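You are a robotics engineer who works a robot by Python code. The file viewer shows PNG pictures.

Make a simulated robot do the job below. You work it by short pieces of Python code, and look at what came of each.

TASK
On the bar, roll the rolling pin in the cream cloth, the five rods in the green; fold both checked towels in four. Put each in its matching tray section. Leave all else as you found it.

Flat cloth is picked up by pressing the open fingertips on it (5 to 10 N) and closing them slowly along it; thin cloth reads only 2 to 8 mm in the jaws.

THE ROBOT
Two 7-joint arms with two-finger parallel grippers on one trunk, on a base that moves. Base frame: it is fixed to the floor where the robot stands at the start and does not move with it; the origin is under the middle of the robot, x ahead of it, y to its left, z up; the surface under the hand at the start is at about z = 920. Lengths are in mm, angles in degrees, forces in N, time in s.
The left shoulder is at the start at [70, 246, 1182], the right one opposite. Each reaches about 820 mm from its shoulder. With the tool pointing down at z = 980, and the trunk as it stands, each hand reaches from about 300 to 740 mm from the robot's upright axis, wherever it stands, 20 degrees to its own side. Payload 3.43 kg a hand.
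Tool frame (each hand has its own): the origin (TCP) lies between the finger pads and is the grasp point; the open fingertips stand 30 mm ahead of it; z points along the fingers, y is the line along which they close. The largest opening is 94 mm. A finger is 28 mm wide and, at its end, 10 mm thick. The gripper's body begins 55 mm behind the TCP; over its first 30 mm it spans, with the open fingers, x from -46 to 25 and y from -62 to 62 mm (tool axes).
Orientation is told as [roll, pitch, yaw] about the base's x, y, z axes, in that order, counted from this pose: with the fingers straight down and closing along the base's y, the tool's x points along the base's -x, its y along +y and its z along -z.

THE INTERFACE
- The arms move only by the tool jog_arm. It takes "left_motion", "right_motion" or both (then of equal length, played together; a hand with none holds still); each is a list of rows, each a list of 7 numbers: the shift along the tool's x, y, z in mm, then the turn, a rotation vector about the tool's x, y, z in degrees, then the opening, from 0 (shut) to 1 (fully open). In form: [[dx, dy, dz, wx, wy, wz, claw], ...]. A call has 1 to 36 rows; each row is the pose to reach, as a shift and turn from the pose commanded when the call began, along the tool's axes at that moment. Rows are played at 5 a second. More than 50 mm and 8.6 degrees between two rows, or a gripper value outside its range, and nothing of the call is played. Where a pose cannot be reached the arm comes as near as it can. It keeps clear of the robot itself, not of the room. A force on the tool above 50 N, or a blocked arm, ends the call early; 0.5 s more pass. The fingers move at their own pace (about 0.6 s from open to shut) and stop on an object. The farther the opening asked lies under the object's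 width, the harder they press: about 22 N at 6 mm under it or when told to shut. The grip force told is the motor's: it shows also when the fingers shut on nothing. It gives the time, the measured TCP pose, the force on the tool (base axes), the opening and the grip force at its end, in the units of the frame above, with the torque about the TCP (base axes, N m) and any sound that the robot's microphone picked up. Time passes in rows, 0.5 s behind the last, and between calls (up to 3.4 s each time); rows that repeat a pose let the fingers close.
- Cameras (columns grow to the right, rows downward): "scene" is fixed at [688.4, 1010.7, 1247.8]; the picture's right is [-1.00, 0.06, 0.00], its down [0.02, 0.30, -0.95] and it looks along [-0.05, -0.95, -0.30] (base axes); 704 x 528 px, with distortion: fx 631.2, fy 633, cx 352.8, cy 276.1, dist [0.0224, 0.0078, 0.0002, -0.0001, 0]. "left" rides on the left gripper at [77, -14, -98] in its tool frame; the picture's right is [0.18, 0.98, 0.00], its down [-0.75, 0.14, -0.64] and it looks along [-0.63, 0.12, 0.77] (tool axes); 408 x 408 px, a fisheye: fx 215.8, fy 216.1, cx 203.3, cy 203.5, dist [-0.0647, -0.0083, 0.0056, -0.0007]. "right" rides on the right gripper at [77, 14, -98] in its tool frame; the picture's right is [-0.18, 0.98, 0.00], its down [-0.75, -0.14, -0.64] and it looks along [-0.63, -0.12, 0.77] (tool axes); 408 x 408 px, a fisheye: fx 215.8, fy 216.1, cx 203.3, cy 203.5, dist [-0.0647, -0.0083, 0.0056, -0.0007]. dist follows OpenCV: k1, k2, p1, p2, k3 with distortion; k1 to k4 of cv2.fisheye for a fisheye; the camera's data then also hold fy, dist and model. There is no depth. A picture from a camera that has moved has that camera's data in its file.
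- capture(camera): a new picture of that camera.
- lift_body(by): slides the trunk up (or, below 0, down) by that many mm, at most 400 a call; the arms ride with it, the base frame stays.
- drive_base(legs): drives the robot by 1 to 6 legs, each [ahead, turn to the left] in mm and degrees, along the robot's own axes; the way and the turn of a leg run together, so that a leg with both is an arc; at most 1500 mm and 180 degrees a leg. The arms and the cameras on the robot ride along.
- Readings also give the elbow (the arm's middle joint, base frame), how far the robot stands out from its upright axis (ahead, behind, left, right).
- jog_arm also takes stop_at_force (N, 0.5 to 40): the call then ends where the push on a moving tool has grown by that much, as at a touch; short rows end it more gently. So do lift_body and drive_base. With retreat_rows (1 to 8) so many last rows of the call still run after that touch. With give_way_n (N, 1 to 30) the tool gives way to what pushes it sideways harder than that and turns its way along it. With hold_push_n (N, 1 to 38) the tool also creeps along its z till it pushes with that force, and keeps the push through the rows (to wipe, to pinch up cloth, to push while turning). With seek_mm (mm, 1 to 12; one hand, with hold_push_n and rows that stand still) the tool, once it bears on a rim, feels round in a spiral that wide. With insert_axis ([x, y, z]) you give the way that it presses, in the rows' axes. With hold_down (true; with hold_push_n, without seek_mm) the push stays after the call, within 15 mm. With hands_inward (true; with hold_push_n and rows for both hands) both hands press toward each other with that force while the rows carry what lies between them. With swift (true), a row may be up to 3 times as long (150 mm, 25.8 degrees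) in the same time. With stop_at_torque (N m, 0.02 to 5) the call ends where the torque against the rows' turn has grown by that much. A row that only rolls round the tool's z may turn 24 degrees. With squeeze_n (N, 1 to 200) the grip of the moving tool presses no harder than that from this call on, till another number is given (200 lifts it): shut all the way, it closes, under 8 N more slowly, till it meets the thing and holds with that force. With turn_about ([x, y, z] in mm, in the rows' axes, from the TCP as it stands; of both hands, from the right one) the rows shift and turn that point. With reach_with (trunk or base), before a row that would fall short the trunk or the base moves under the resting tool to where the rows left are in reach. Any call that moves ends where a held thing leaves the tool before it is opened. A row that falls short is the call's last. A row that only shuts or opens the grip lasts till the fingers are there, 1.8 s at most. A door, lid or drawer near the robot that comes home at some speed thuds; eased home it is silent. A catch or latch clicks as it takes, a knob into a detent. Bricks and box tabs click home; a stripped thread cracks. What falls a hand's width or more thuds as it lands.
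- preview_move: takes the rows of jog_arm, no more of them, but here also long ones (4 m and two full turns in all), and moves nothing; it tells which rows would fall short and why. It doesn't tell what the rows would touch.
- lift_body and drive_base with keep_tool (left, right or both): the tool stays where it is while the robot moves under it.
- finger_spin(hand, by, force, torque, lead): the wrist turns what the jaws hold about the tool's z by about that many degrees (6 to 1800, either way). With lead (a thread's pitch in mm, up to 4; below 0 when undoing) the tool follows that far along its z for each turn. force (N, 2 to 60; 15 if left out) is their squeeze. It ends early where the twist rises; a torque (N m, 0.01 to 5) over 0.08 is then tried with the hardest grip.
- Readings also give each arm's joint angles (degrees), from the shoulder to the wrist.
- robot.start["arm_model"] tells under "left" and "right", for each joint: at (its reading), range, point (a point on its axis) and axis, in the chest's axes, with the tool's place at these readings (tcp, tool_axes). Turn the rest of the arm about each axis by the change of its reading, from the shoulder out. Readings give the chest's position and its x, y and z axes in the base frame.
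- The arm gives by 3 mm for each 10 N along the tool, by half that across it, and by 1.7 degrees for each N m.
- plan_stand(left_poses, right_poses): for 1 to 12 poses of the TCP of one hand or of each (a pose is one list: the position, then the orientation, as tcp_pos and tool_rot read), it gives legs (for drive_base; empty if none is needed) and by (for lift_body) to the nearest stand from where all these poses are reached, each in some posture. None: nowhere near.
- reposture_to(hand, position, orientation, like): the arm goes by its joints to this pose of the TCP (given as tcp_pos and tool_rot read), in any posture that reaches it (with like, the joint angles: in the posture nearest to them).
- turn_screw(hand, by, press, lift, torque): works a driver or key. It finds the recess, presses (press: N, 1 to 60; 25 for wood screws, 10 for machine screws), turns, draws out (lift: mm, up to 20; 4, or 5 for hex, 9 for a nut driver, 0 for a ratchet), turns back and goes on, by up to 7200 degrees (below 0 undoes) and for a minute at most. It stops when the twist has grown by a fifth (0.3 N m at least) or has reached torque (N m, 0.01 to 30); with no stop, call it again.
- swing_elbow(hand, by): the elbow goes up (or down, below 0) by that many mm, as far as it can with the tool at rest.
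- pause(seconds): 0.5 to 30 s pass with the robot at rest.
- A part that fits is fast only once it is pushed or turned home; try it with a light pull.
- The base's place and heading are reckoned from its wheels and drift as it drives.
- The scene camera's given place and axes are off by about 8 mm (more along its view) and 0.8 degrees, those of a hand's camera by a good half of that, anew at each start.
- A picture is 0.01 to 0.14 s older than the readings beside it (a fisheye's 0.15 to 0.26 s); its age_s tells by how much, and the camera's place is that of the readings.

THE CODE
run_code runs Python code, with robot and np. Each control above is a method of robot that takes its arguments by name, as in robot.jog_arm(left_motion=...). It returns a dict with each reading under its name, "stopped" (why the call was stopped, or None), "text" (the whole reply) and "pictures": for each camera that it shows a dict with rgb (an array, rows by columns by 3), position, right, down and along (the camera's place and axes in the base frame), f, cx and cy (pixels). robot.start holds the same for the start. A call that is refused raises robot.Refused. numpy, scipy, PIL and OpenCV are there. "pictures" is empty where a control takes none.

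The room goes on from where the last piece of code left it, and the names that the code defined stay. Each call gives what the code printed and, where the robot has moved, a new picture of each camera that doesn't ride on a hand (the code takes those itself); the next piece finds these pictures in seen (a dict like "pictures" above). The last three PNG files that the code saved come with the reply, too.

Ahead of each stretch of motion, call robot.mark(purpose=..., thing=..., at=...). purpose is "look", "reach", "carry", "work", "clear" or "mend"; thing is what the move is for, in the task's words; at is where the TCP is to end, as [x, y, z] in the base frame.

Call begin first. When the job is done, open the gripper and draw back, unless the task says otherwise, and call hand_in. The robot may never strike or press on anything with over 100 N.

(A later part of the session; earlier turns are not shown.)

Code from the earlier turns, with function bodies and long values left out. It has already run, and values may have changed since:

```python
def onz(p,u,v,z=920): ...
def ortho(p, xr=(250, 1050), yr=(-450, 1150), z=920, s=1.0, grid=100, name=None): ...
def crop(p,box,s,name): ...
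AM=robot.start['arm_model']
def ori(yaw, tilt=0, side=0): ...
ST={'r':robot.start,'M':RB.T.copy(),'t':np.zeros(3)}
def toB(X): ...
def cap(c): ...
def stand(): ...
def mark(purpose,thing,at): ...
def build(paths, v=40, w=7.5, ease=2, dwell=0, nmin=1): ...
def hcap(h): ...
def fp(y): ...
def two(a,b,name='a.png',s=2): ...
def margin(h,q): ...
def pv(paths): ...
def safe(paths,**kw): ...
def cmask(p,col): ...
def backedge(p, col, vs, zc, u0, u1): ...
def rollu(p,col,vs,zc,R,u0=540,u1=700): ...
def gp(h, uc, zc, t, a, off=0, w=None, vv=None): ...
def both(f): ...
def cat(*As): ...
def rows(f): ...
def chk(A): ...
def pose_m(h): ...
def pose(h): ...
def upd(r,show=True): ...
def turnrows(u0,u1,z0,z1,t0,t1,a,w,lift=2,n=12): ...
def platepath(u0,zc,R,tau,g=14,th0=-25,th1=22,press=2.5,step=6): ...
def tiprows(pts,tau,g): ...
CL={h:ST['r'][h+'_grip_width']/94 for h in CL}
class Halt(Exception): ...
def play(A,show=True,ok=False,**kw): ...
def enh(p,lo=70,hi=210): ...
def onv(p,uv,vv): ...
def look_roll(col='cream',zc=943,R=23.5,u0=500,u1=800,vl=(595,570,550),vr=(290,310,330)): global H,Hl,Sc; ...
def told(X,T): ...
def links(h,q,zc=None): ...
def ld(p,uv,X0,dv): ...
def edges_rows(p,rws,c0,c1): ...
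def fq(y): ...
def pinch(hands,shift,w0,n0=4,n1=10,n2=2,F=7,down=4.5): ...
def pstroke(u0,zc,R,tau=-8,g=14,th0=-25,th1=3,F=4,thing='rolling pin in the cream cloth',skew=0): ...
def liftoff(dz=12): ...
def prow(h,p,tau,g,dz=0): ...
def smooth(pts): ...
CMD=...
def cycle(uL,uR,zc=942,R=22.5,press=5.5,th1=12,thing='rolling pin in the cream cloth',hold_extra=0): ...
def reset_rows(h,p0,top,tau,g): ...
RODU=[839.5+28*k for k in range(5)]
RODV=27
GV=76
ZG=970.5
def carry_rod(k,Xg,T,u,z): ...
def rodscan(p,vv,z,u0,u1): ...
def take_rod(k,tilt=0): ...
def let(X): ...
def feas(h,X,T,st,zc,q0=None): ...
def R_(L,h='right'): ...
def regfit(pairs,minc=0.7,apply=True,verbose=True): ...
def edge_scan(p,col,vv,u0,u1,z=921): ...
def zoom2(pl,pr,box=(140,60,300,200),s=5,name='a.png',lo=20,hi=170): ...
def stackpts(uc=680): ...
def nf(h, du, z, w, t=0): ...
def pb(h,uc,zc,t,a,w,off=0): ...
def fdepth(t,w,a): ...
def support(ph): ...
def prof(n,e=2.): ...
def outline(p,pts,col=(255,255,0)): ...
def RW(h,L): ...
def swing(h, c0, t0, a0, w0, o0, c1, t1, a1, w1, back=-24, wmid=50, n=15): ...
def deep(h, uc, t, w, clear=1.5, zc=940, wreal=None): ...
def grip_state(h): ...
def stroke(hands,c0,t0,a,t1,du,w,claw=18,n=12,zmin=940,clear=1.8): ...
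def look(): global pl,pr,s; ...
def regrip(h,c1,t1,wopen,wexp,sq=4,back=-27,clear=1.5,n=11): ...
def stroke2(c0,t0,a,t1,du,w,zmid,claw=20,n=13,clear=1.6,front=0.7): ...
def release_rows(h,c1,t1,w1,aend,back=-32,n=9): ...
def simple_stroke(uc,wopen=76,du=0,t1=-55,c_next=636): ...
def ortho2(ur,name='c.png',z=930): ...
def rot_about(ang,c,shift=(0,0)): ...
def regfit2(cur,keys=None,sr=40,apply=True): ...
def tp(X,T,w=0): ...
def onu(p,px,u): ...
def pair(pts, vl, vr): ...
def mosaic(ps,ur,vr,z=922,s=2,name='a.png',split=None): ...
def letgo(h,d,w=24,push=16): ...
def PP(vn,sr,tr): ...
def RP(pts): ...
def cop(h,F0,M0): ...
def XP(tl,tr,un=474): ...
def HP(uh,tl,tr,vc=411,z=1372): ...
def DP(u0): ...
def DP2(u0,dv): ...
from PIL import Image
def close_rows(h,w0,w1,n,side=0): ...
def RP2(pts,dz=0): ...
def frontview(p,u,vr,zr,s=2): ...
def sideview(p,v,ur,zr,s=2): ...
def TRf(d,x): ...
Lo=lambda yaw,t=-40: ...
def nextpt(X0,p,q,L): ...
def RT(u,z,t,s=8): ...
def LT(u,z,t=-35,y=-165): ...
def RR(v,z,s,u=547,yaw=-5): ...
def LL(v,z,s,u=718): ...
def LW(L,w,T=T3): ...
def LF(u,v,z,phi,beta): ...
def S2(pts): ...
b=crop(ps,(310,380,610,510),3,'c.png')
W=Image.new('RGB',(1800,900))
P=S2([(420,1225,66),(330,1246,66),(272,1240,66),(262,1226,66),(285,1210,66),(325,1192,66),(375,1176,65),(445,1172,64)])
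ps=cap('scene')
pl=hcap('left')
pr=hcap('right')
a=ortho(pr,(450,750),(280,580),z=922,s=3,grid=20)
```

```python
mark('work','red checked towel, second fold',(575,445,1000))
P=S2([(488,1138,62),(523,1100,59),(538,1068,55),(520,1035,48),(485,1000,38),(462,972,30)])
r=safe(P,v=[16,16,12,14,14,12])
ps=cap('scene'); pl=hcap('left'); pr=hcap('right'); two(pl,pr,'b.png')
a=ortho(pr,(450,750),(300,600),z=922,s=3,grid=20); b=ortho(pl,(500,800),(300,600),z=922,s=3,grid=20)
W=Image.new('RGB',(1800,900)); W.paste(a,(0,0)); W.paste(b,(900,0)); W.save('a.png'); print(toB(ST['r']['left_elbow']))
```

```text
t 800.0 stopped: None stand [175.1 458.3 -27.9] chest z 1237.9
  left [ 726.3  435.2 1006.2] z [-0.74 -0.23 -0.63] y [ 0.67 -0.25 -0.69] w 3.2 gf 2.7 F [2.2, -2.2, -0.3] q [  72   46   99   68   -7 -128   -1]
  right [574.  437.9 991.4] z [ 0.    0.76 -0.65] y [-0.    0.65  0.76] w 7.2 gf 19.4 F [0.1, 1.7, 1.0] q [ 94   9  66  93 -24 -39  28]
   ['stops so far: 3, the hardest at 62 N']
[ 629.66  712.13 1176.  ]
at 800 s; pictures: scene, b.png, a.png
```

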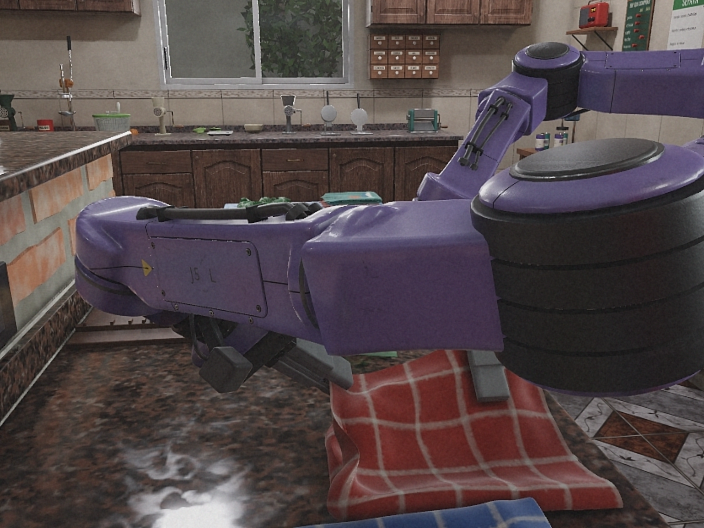

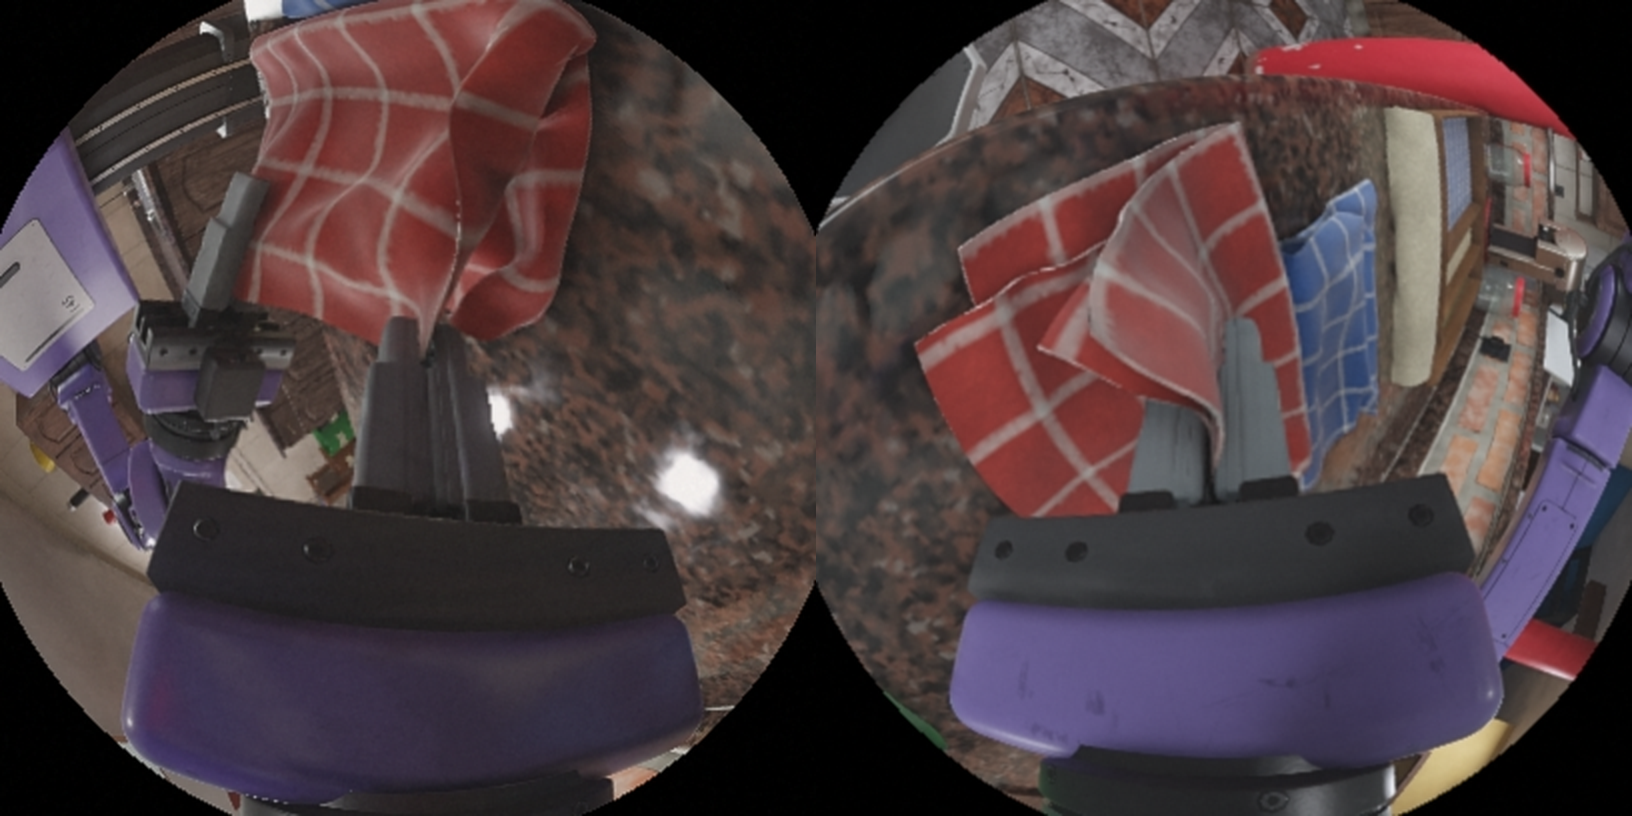

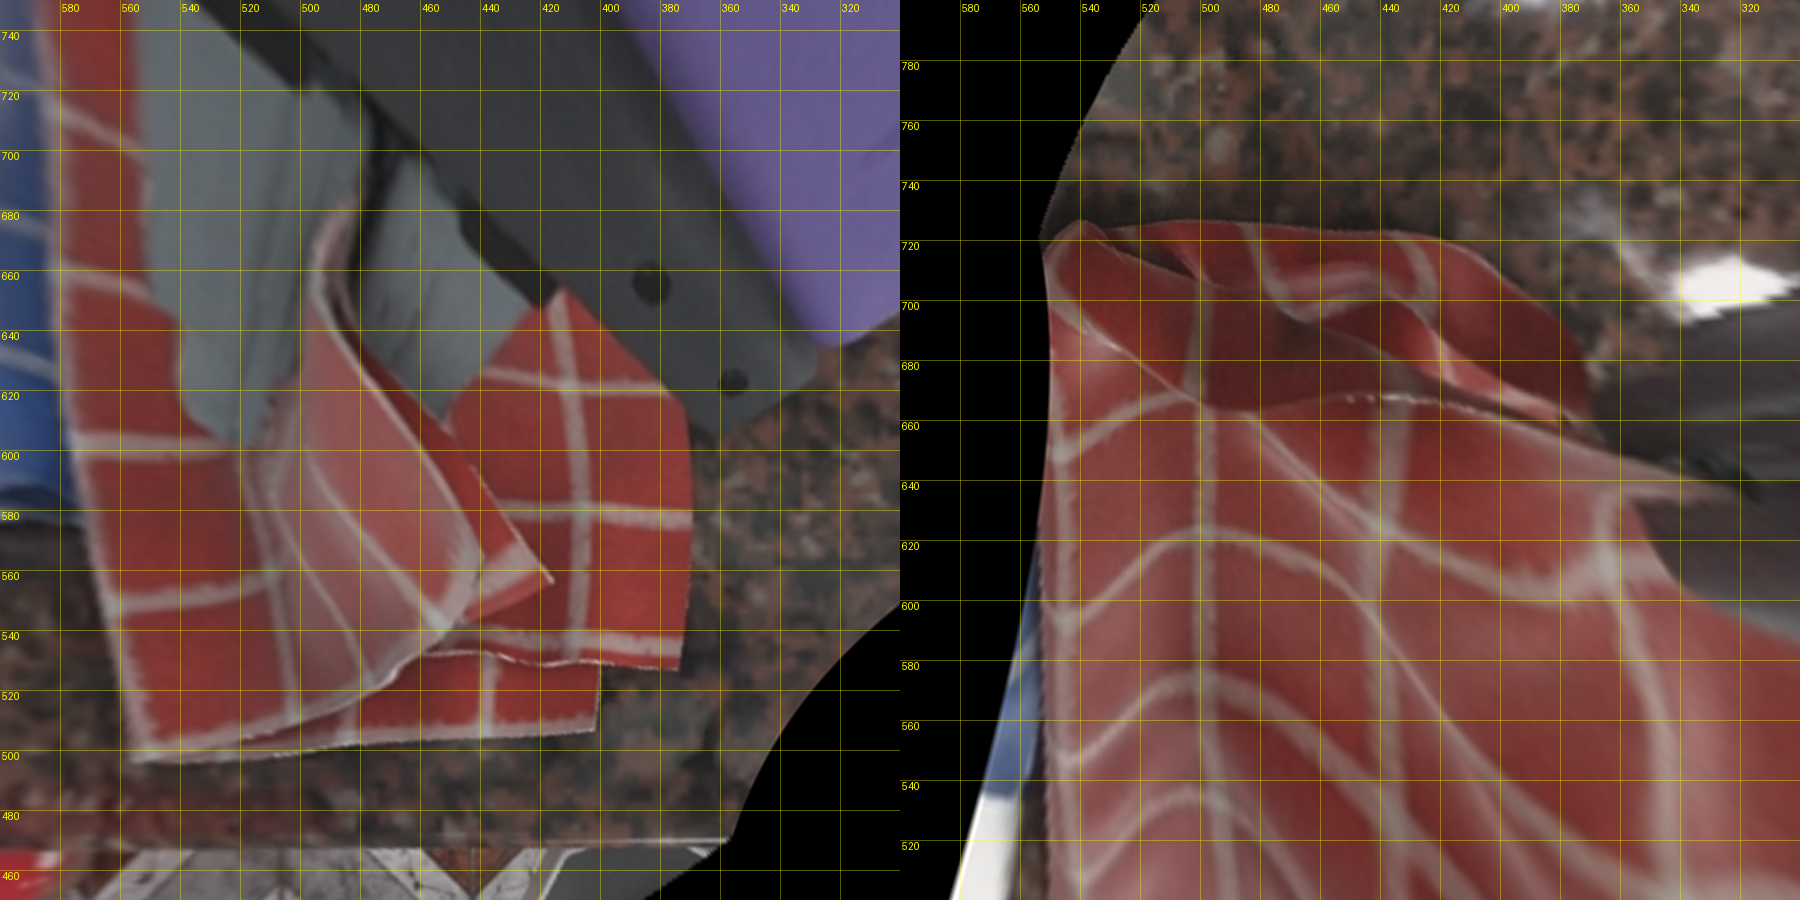

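```python
mark('work','red checked towel, second fold',(565,420,955))
P={'right':[tp((553,450,955),ori(0,8,50),0),tp((556,444,942),ori(0,10,51),0),tp((566,442,937),ori(0,8,52),0)],
   'left':[LF(683,408,964,14,44),LF(686,400,950,8,44),LF(695,397,943,5,44)]}
r=safe(P,v=[10,7,6])
ps=cap('scene'); pl=hcap('left'); pr=hcap('right'); two(pl,pr,'b.png')
a=ortho(pr,(450,750),(300,600),z=924,s=3,grid=20); b=ortho(pl,(500,800),(300,600),z=924,s=3,grid=20)
W=Image.new('RGB',(1800,900)); W.paste(a,(0,0)); W.paste(b,(900,0)); W.save('a.png'); print(toB(ST['r']['left_elbow']))
```

```text
t 802.6 stopped: None stand [175.1 458.3 -27.9] chest z 1237.0
  left [717.1 398.8 964.4] z [-0.72 -0.06 -0.69] y [ 0.7  -0.07 -0.72] w 3.2 gf 3.0 F [2.1, -3.7, 1.0] q [  75   35   91   60  -12 -128    8]
  right [568.5 418.7 955.5] z [-0.09  0.79 -0.61] y [0.11 0.62 0.78] w 7.2 gf 20.1 F [-0.3, 2.2, 1.2] q [ 87  10  66  87 -19 -48  28]
   ['stops so far: 3, the hardest at 62 N']
[ 636.64  655.68 1172.  ]
at 803 s; pictures: scene, b.png, a.png
```

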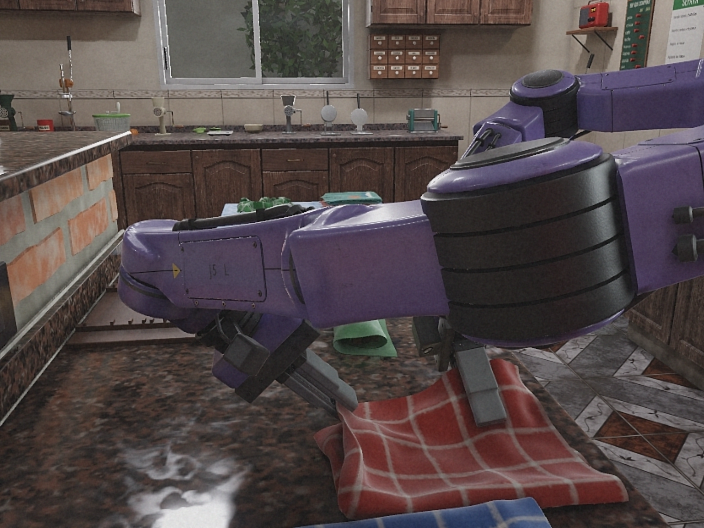

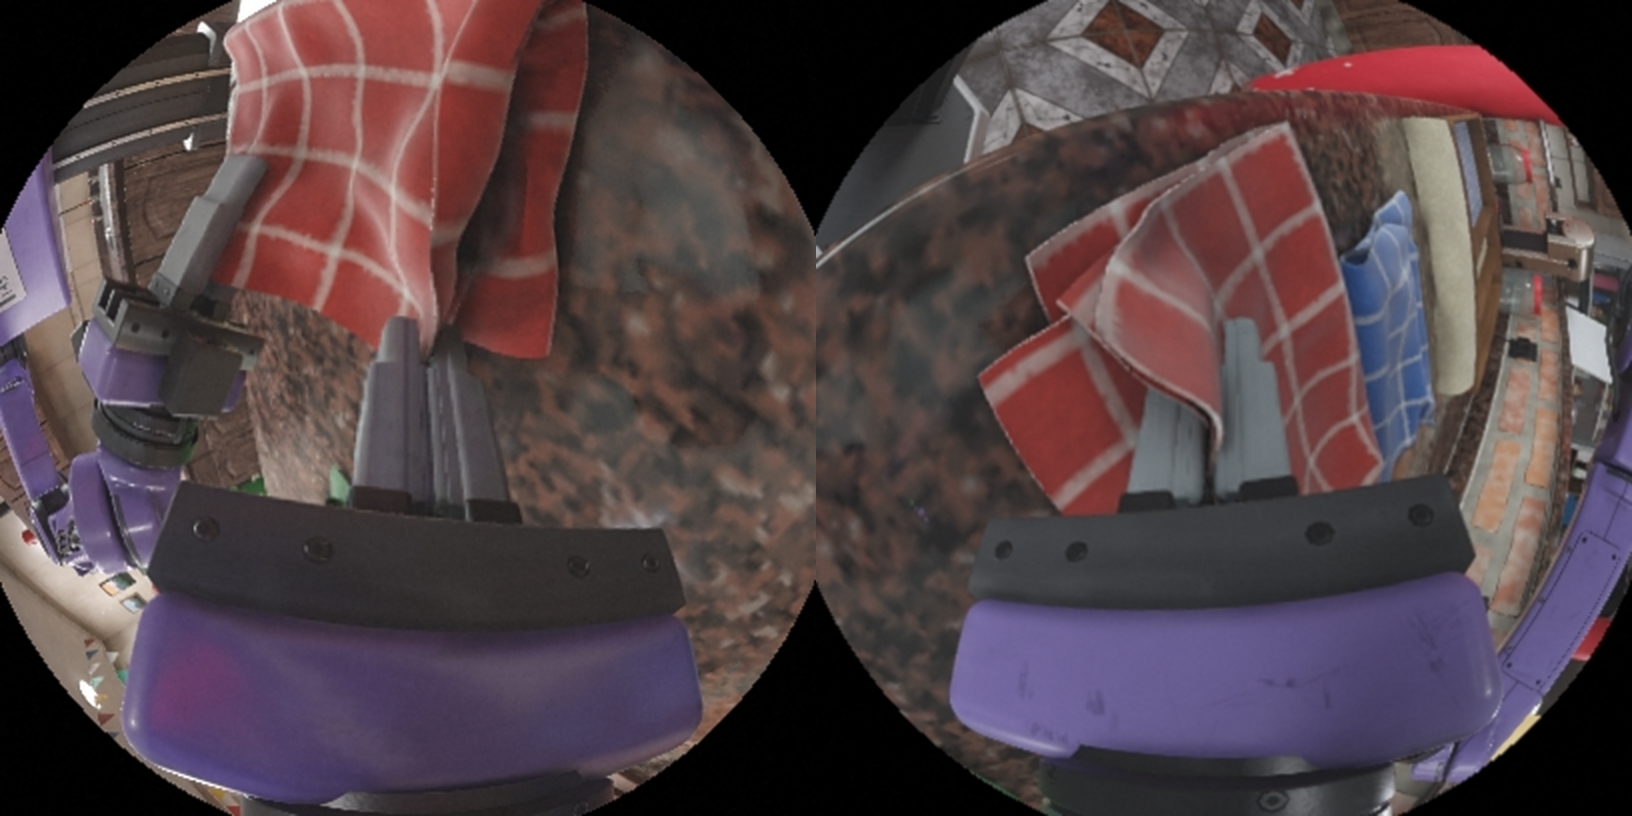

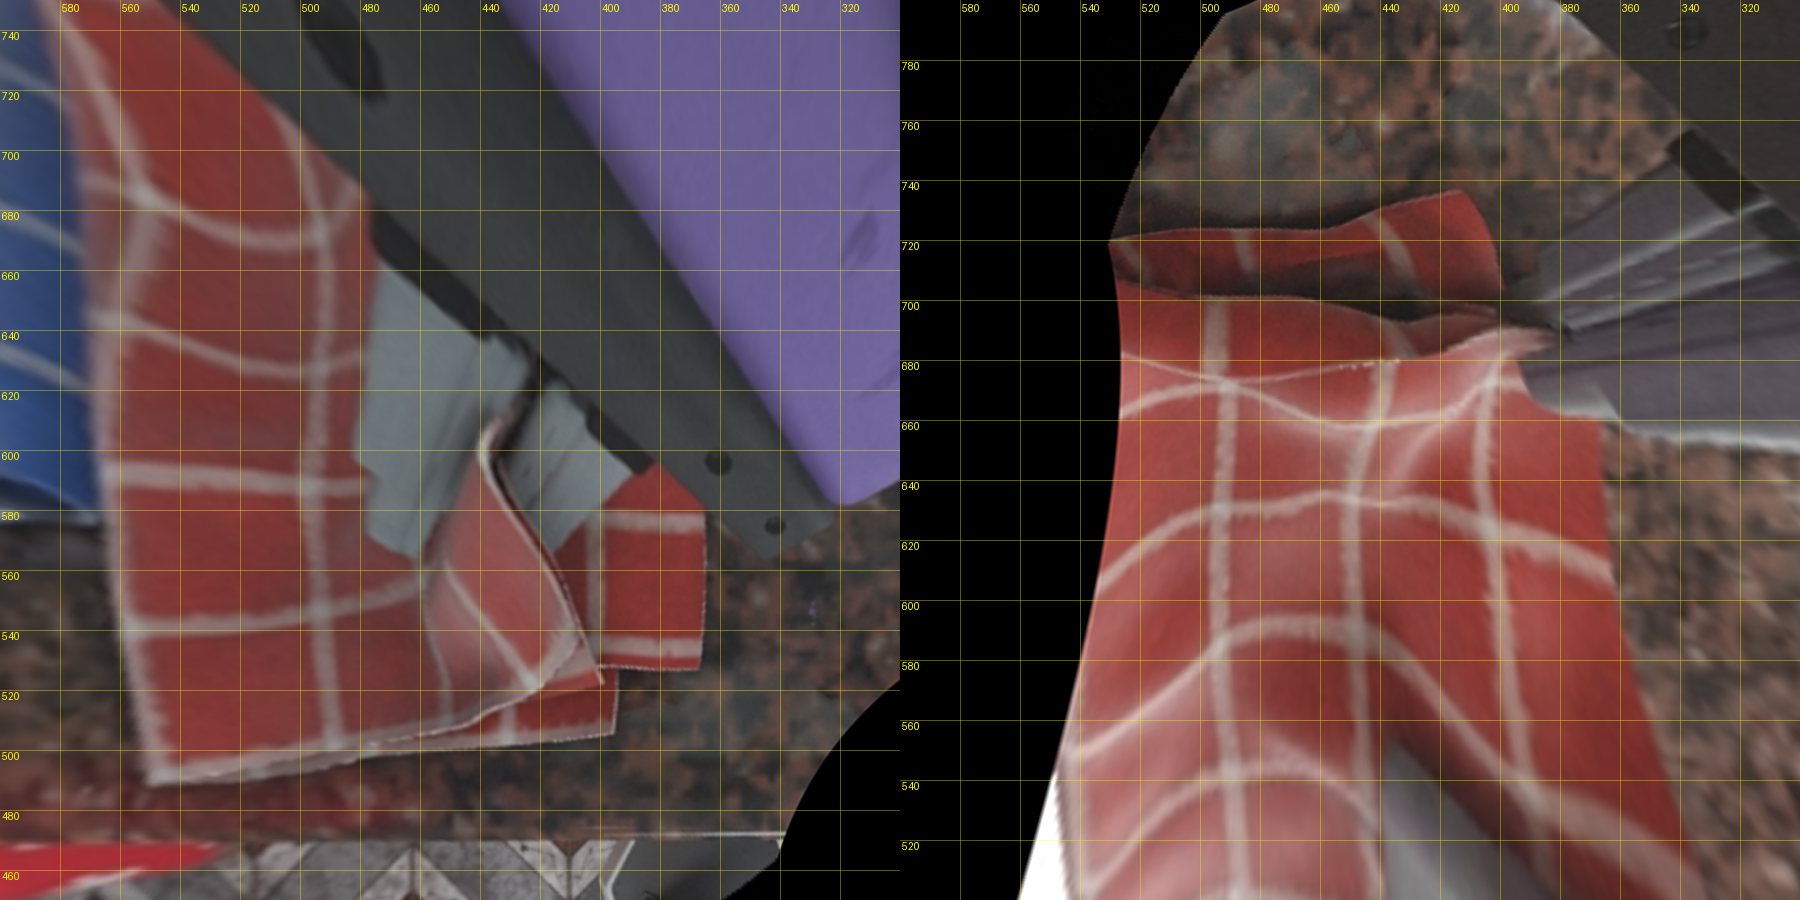

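```python
print(pose('left'),pose('right'),stand())
pl=hcap('left');pr=hcap('right');ps=cap('scene')
two(pl,pr,'a.png')
```

```text
(array([716.58, 398.82, 963.76]), array([[-0.  ,  0.69, -0.72],
       [ 1.  , -0.06, -0.06],
       [-0.09, -0.72, -0.69]])) (array([568.52, 418.69, 955.5 ]), array([[-0.99,  0.11, -0.09],
       [ 0.  ,  0.62,  0.79],
       [ 0.14,  0.78, -0.61]])) (np.float64(175.07616668581028), np.float64(458.2621528206228), np.float64(-27.87623340282156))
at 803 s; pictures: a.png
```

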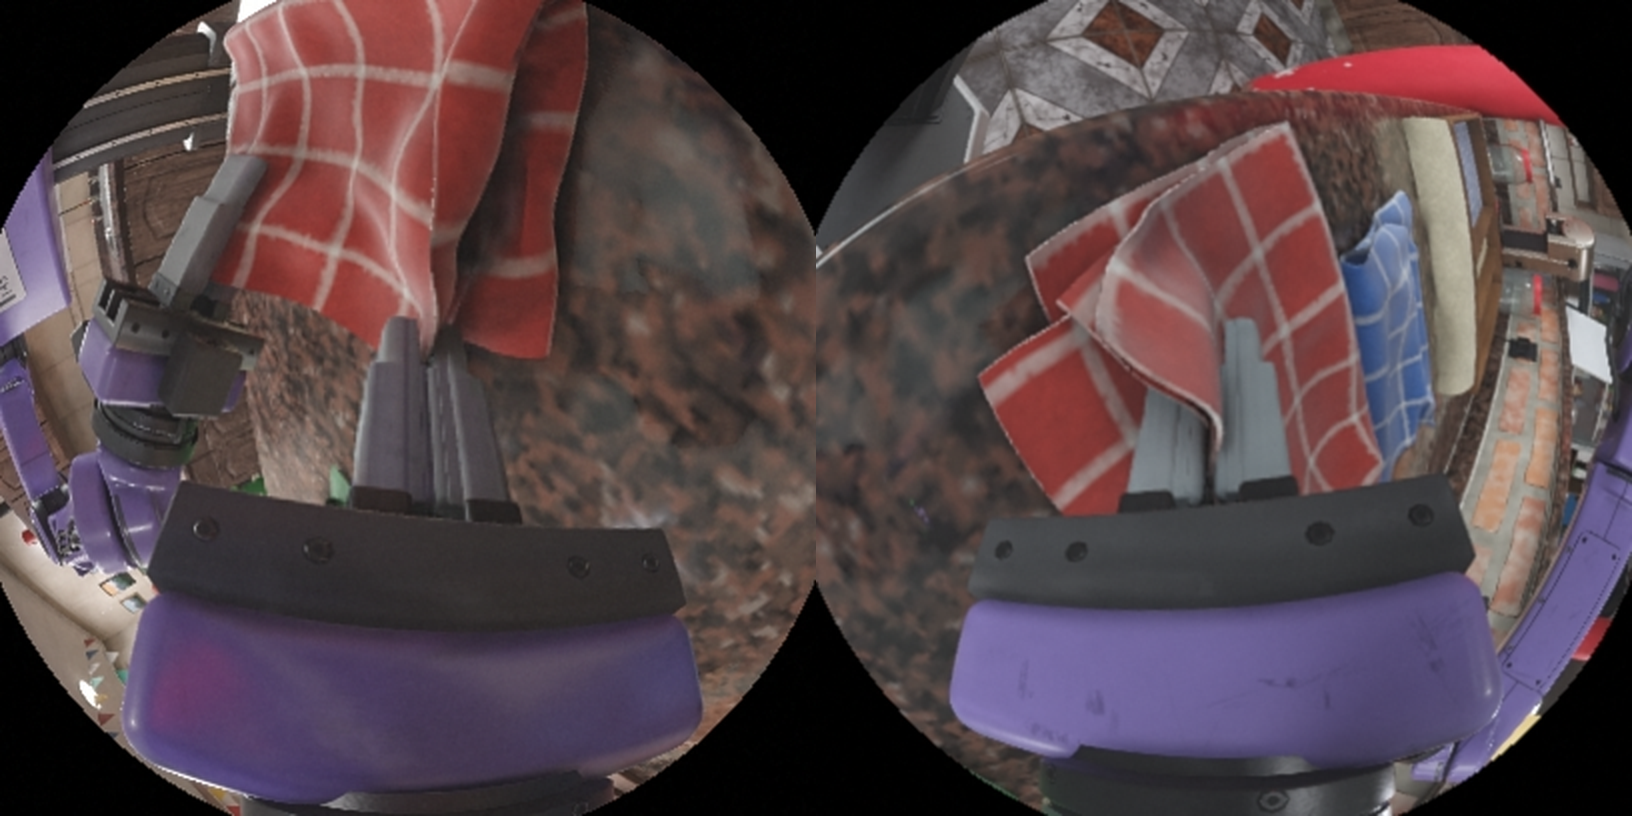

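```python
crop(ps,(0,0,704,528),2,'b.png')
print(CL,CMD.keys())
```

```text
{'left': 0.0, 'right': 0.0} dict_keys(['left', 'right'])
at 803 s; pictures: b.png
```

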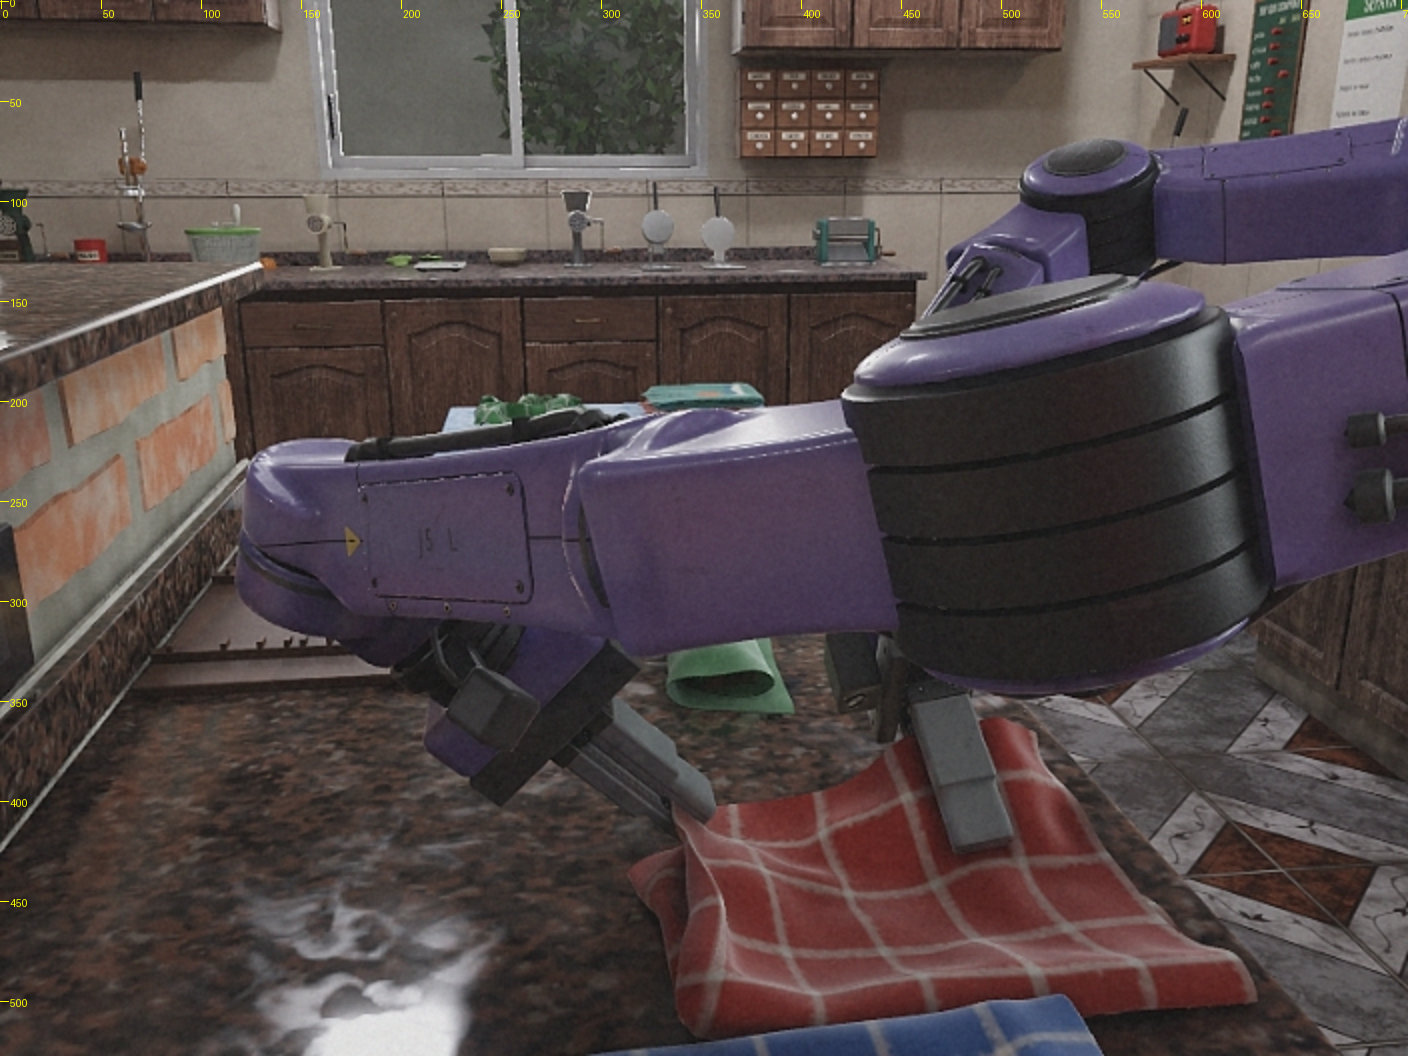

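```python
X,T=pose('right')
y=T[:,1]
X1=X+9*y
X2=X1+np.array([3,-72,18.])
X3=X2+np.array([0,-20,60.])
mark('clear','red checked towel',X3)
r=safe({'right':[(X1,T,24),(X2,T,26),(X3,ori(0,8,40),30)]},v=[6,16,30])
pl=hcap('left');pr=hcap('right');ps=cap('scene')
two(pl,pr,'a.png'); crop(ps,(200,280,704,528),3,'b.png')
```

```text
t 805.4 stopped: None stand [175.1 458.3 -27.9] chest z 1238.9
  left [716.4 398.6 964.3] z [-0.72 -0.06 -0.69] y [ 0.7  -0.07 -0.72] w 3.2 gf 3.3 F [2.2, -3.3, 0.7] q [  74   35   94   60  -13 -130    8]
  right [ 572.6  331.5 1040. ] z [-0.11  0.64 -0.76] y [0.09 0.77 0.64] w 30.0 gf 0.0 F [-0.1, 1.2, 0.3] q [105  18  64  93 -16 -62  39]
   ['stops so far: 3, the hardest at 62 N']
at 805 s; pictures: scene, a.png, b.png
```

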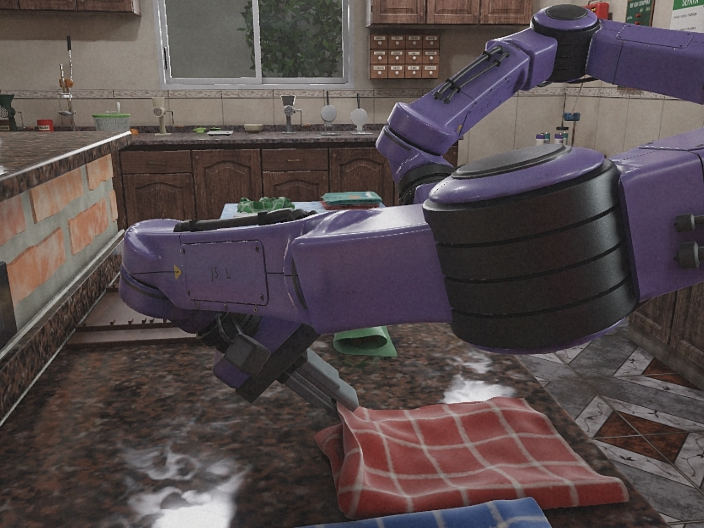

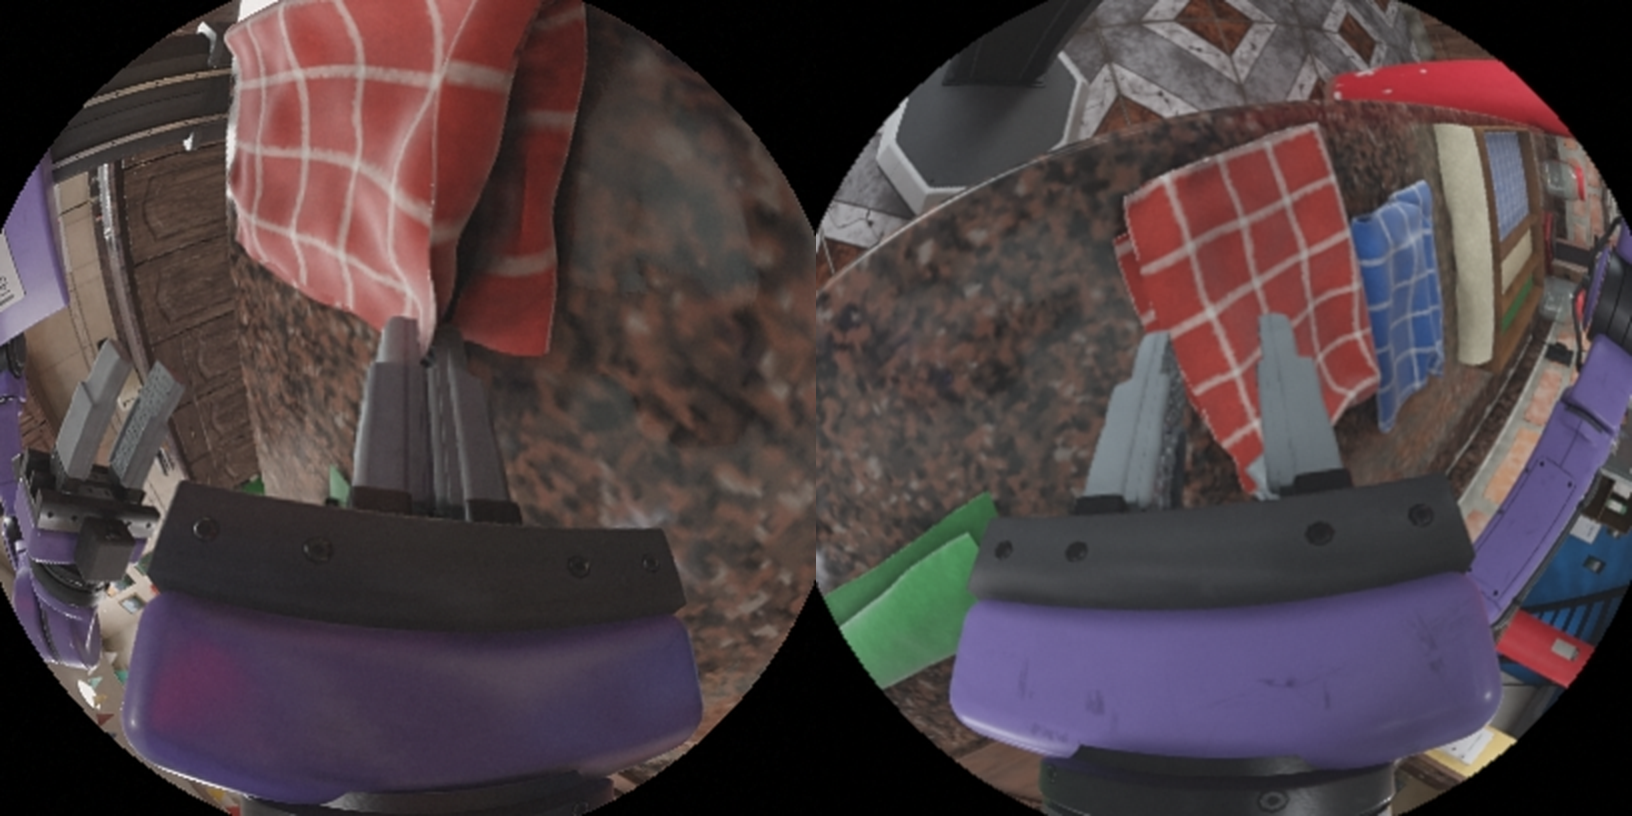

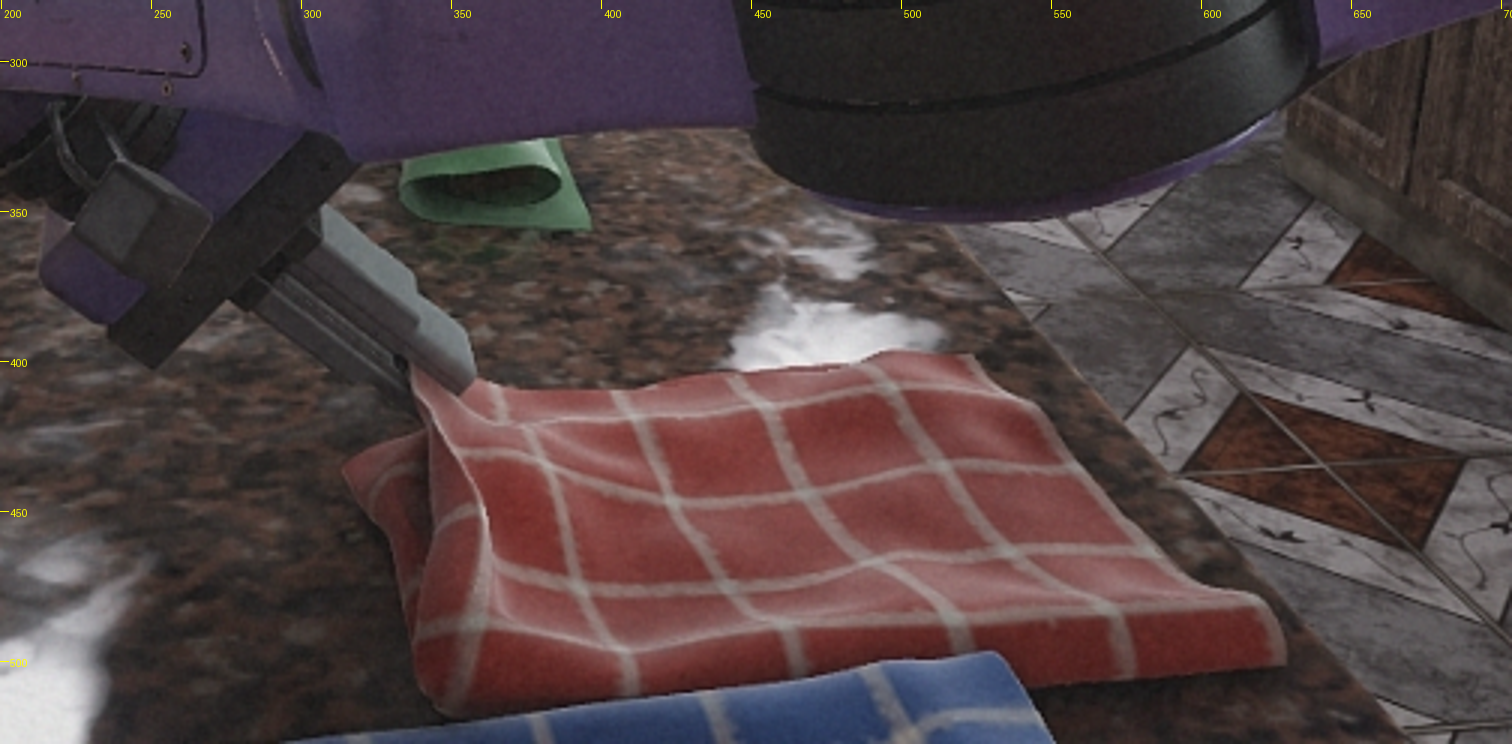

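```python
mosaic([pr,ps],(460,780),(330,620),z=930,s=2.4,name='a.png')
```

```text
at 805 s; pictures: a.png
```

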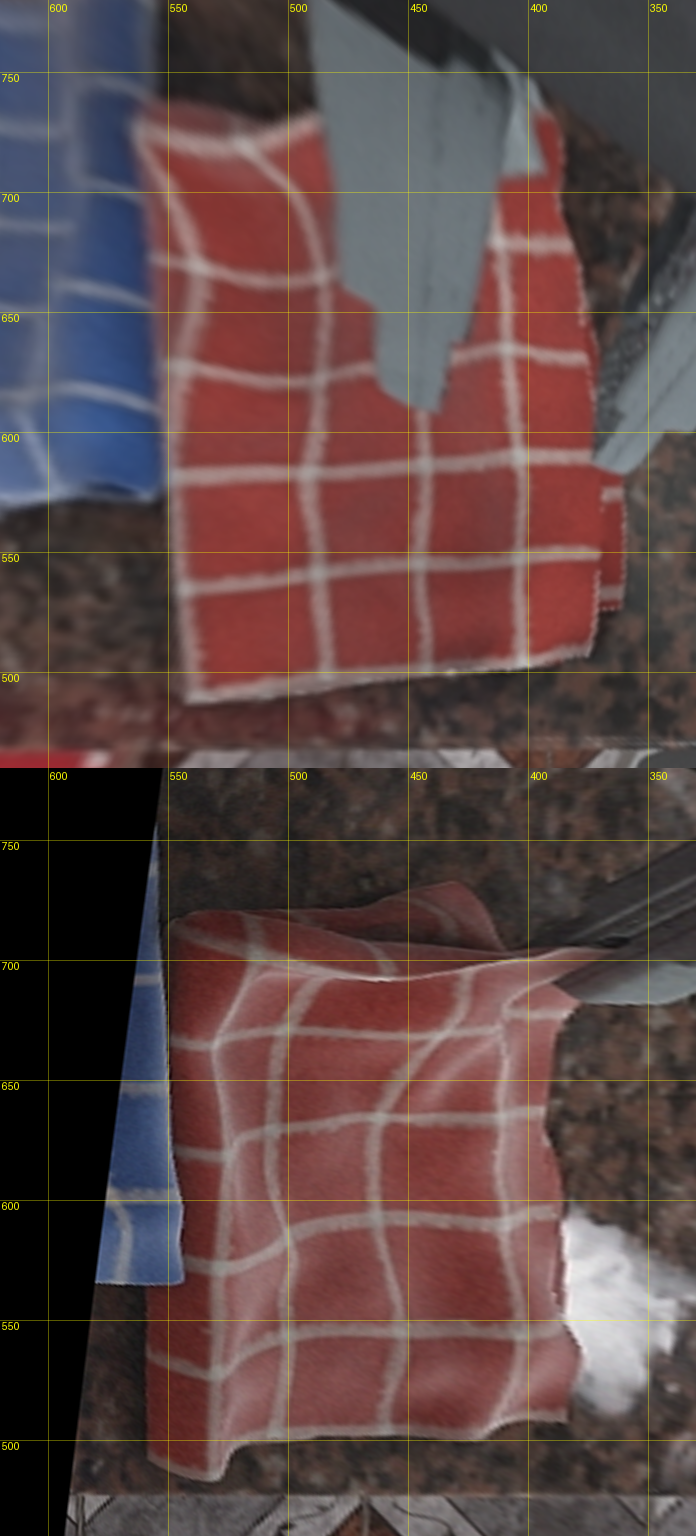

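```python
print(RODV,RODU,ZG,GV)
st=stand(); zc=ST['r']['chest position'][2]
for tl in (0,-10,-20):
  for z in (924,1010):
    a=tp((655,146,z),ori(-90,tl,-8),0); b=tp((655,8,z),ori(90,tl,8),0)
    el,ql=feas('left',a[0],a[1],st,zc); er,qr=feas('right',b[0],b[1],st,zc)
    print(tl,z,round(el,1),np.round(ql),round(er,1),np.round(qr))
print(AM['left']['range'],AM['right']['range'])
```

```text
27 [839.5, 867.5, 895.5, 923.5, 951.5] 970.5 76
0 924 0.0 [ 81.   5.  86.  62. -69. -88.  22.] 0.0 [ 91.  21.  65.  51. -40. -87. -68.]
0 1010 0.0 [ 88.   6.  90.  66. -61. -98.  27.] 0.0 [ 99.  23.  69.  55. -35. -97. -61.]
-10 924 0.0 [ 81.   6.  86.  70. -82. -89.  31.] 0.0 [ 93.  30.  66.  66. -50. -71. -69.]
-10 1010 0.0 [ 88.   7.  90.  73. -72. -99.  34.] 0.0 [101.  33.  69.  70. -45. -82. -63.]
-20 924 0.0 [ 80.   5.  84.  75. -92. -92.  39.] 0.0 [ 94.  38.  65.  77. -60. -56. -70.]
-20 1010 0.0 [  87.    7.   89.   79.  -82. -101.   42.] 0.0 [102.  41.  69.  81. -55. -68. -65.]
[[-66.0, 170.0], [-23.0, 147.0], [-147.0, 147.0], [2.0, 144.0], [-164.0, 164.0], [-164.0, 164.0], [-172.0, 172.0]] [[-66.0, 170.0], [-23.0, 147.0], [-147.0, 147.0], [2.0, 144.0], [-164.0, 164.0], [-164.0, 164.0], [-172.0, 172.0]]
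at 805 s; pictures: none, as the robot has not moved
```

```python
a1=LF(706,396,938,5,44); Tl=a1[1]
a2=(a1[0]-9*Tl[:,1],Tl,22)
a3=(a2[0]-42*Tl[:,2],Tl,26)
mark('clear','red checked towel',a3[0])
A=build({'left':[a1,a2,a3]},v=[8,5,20],ease=1)
print(len(A['left']))
if chk(A): r=play(A)
ps=cap('scene'); pl=hcap('left'); pr=hcap('right'); two(pl,pr,'a.png'); crop(ps,(200,280,704,528),3,'b.png')
```

```text
7
t 807.3 stopped: None stand [175.1 458.3 -27.9] chest z 1238.9
  left [751.6 400.9 994.5] z [-0.72 -0.06 -0.69] y [ 0.69 -0.07 -0.72] w 26.4 gf 0.0 F [1.3, -3.3, 1.1] q [  79   30   90   48   -4 -140   10]
  right [ 572.6  331.6 1039.9] z [-0.11  0.64 -0.76] y [0.09 0.77 0.64] w 30.0 gf 0.1 F [-0.1, 1.4, 0.3] q [105  18  64  93 -16 -62  39]
   ['stops so far: 3, the hardest at 62 N']
at 807 s; pictures: scene, a.png, b.png
```

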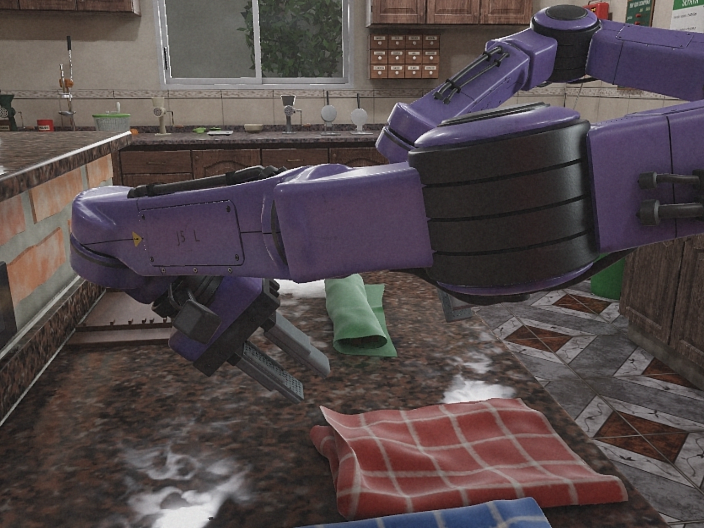

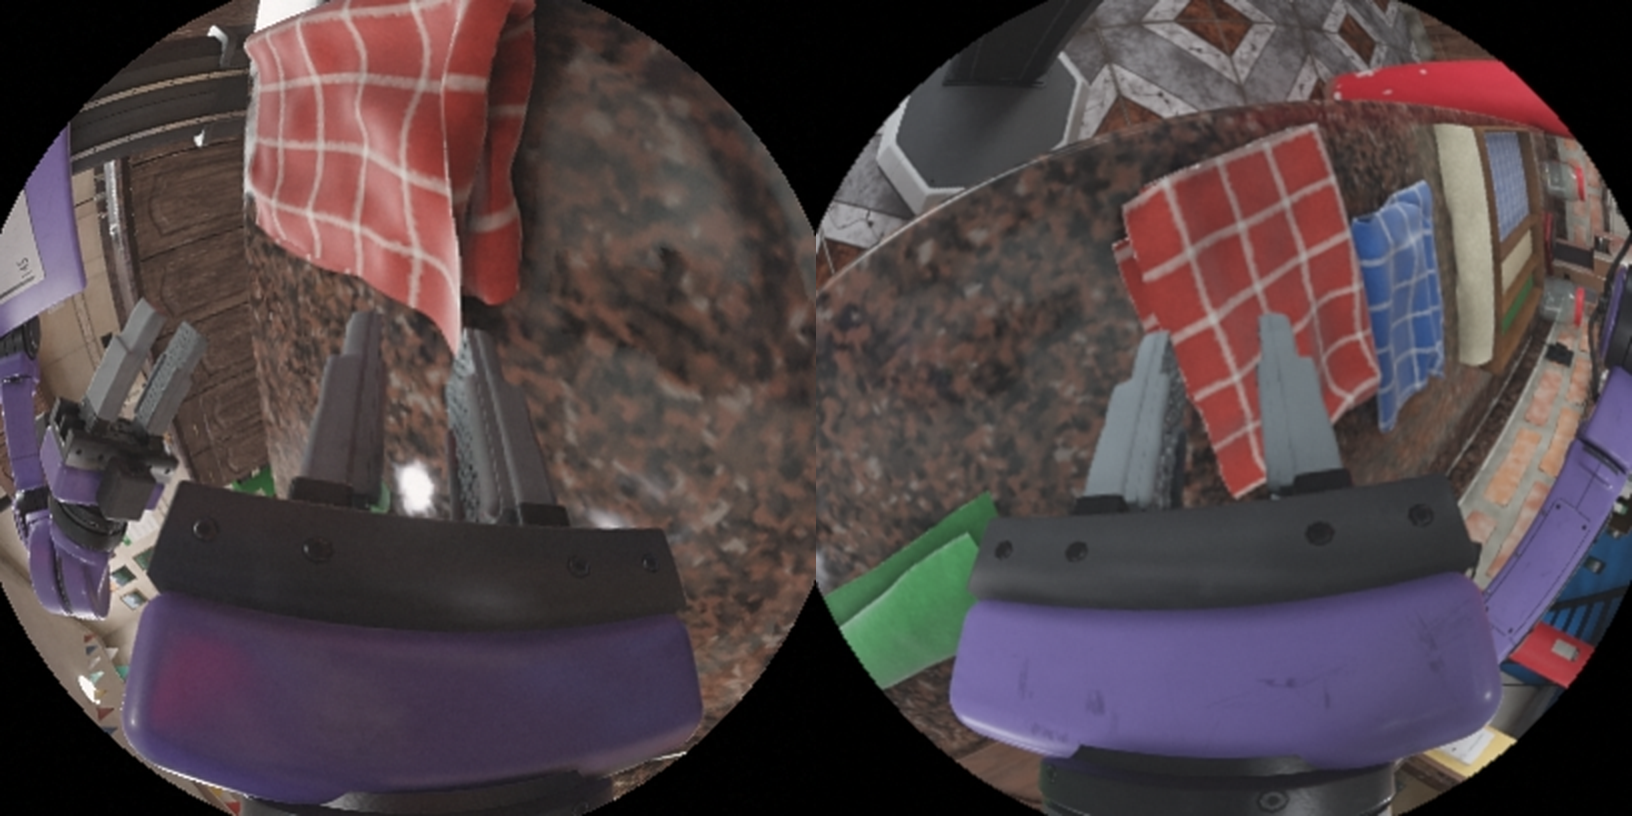

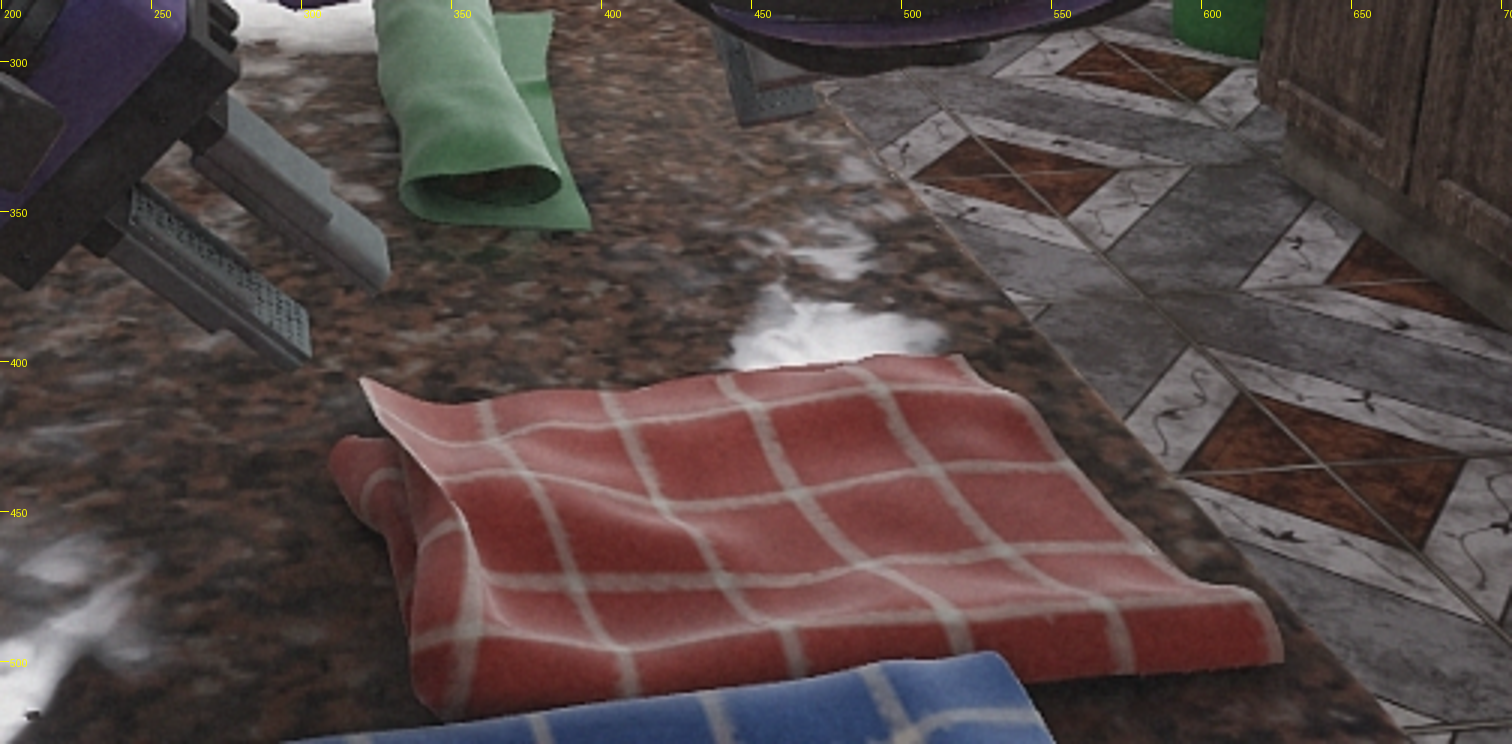

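```python
L1=tp((700,290,1010),ori(-90,22,-6),60); L2=tp((652,146,985),ori(-90,0,-8),94)
R1=tp((605,120,1010),ori(50,3,20),60); R2=tp((652,8,985),ori(90,0,8),94)
mark('reach','green cloth with the five rods',L2[0])
r=safe({'left':[L1,L2],'right':[R1,R2]},v=42)
ps=cap('scene'); pl=hcap('left'); pr=hcap('right'); two(pl,pr,'a.png'); mosaic([pl,pr],(540,760),(-110,290),z=925,s=3,name='b.png')
```

```text
t 811.1 stopped: None stand [175.1 458.3 -27.9] chest z 1237.5
  left [ 653.   150.1 1016.4] z [-0.   -0.14 -0.99] y [ 1. -0. -0.] w 92.4 gf 0.0 F [-0.2, -0.3, 0.1] q [ 86   6  90  66 -64 -96  27]
  right [ 651.8    4.3 1014.7] z [-0.    0.14 -0.99] y [-1. -0.  0.] w 92.0 gf 0.0 F [-0.5, 0.6, 0.1] q [ 94  26  75  57 -42 -97 -60]
   ['stops so far: 3, the hardest at 62 N']
at 811 s; pictures: scene, a.png, b.png
```

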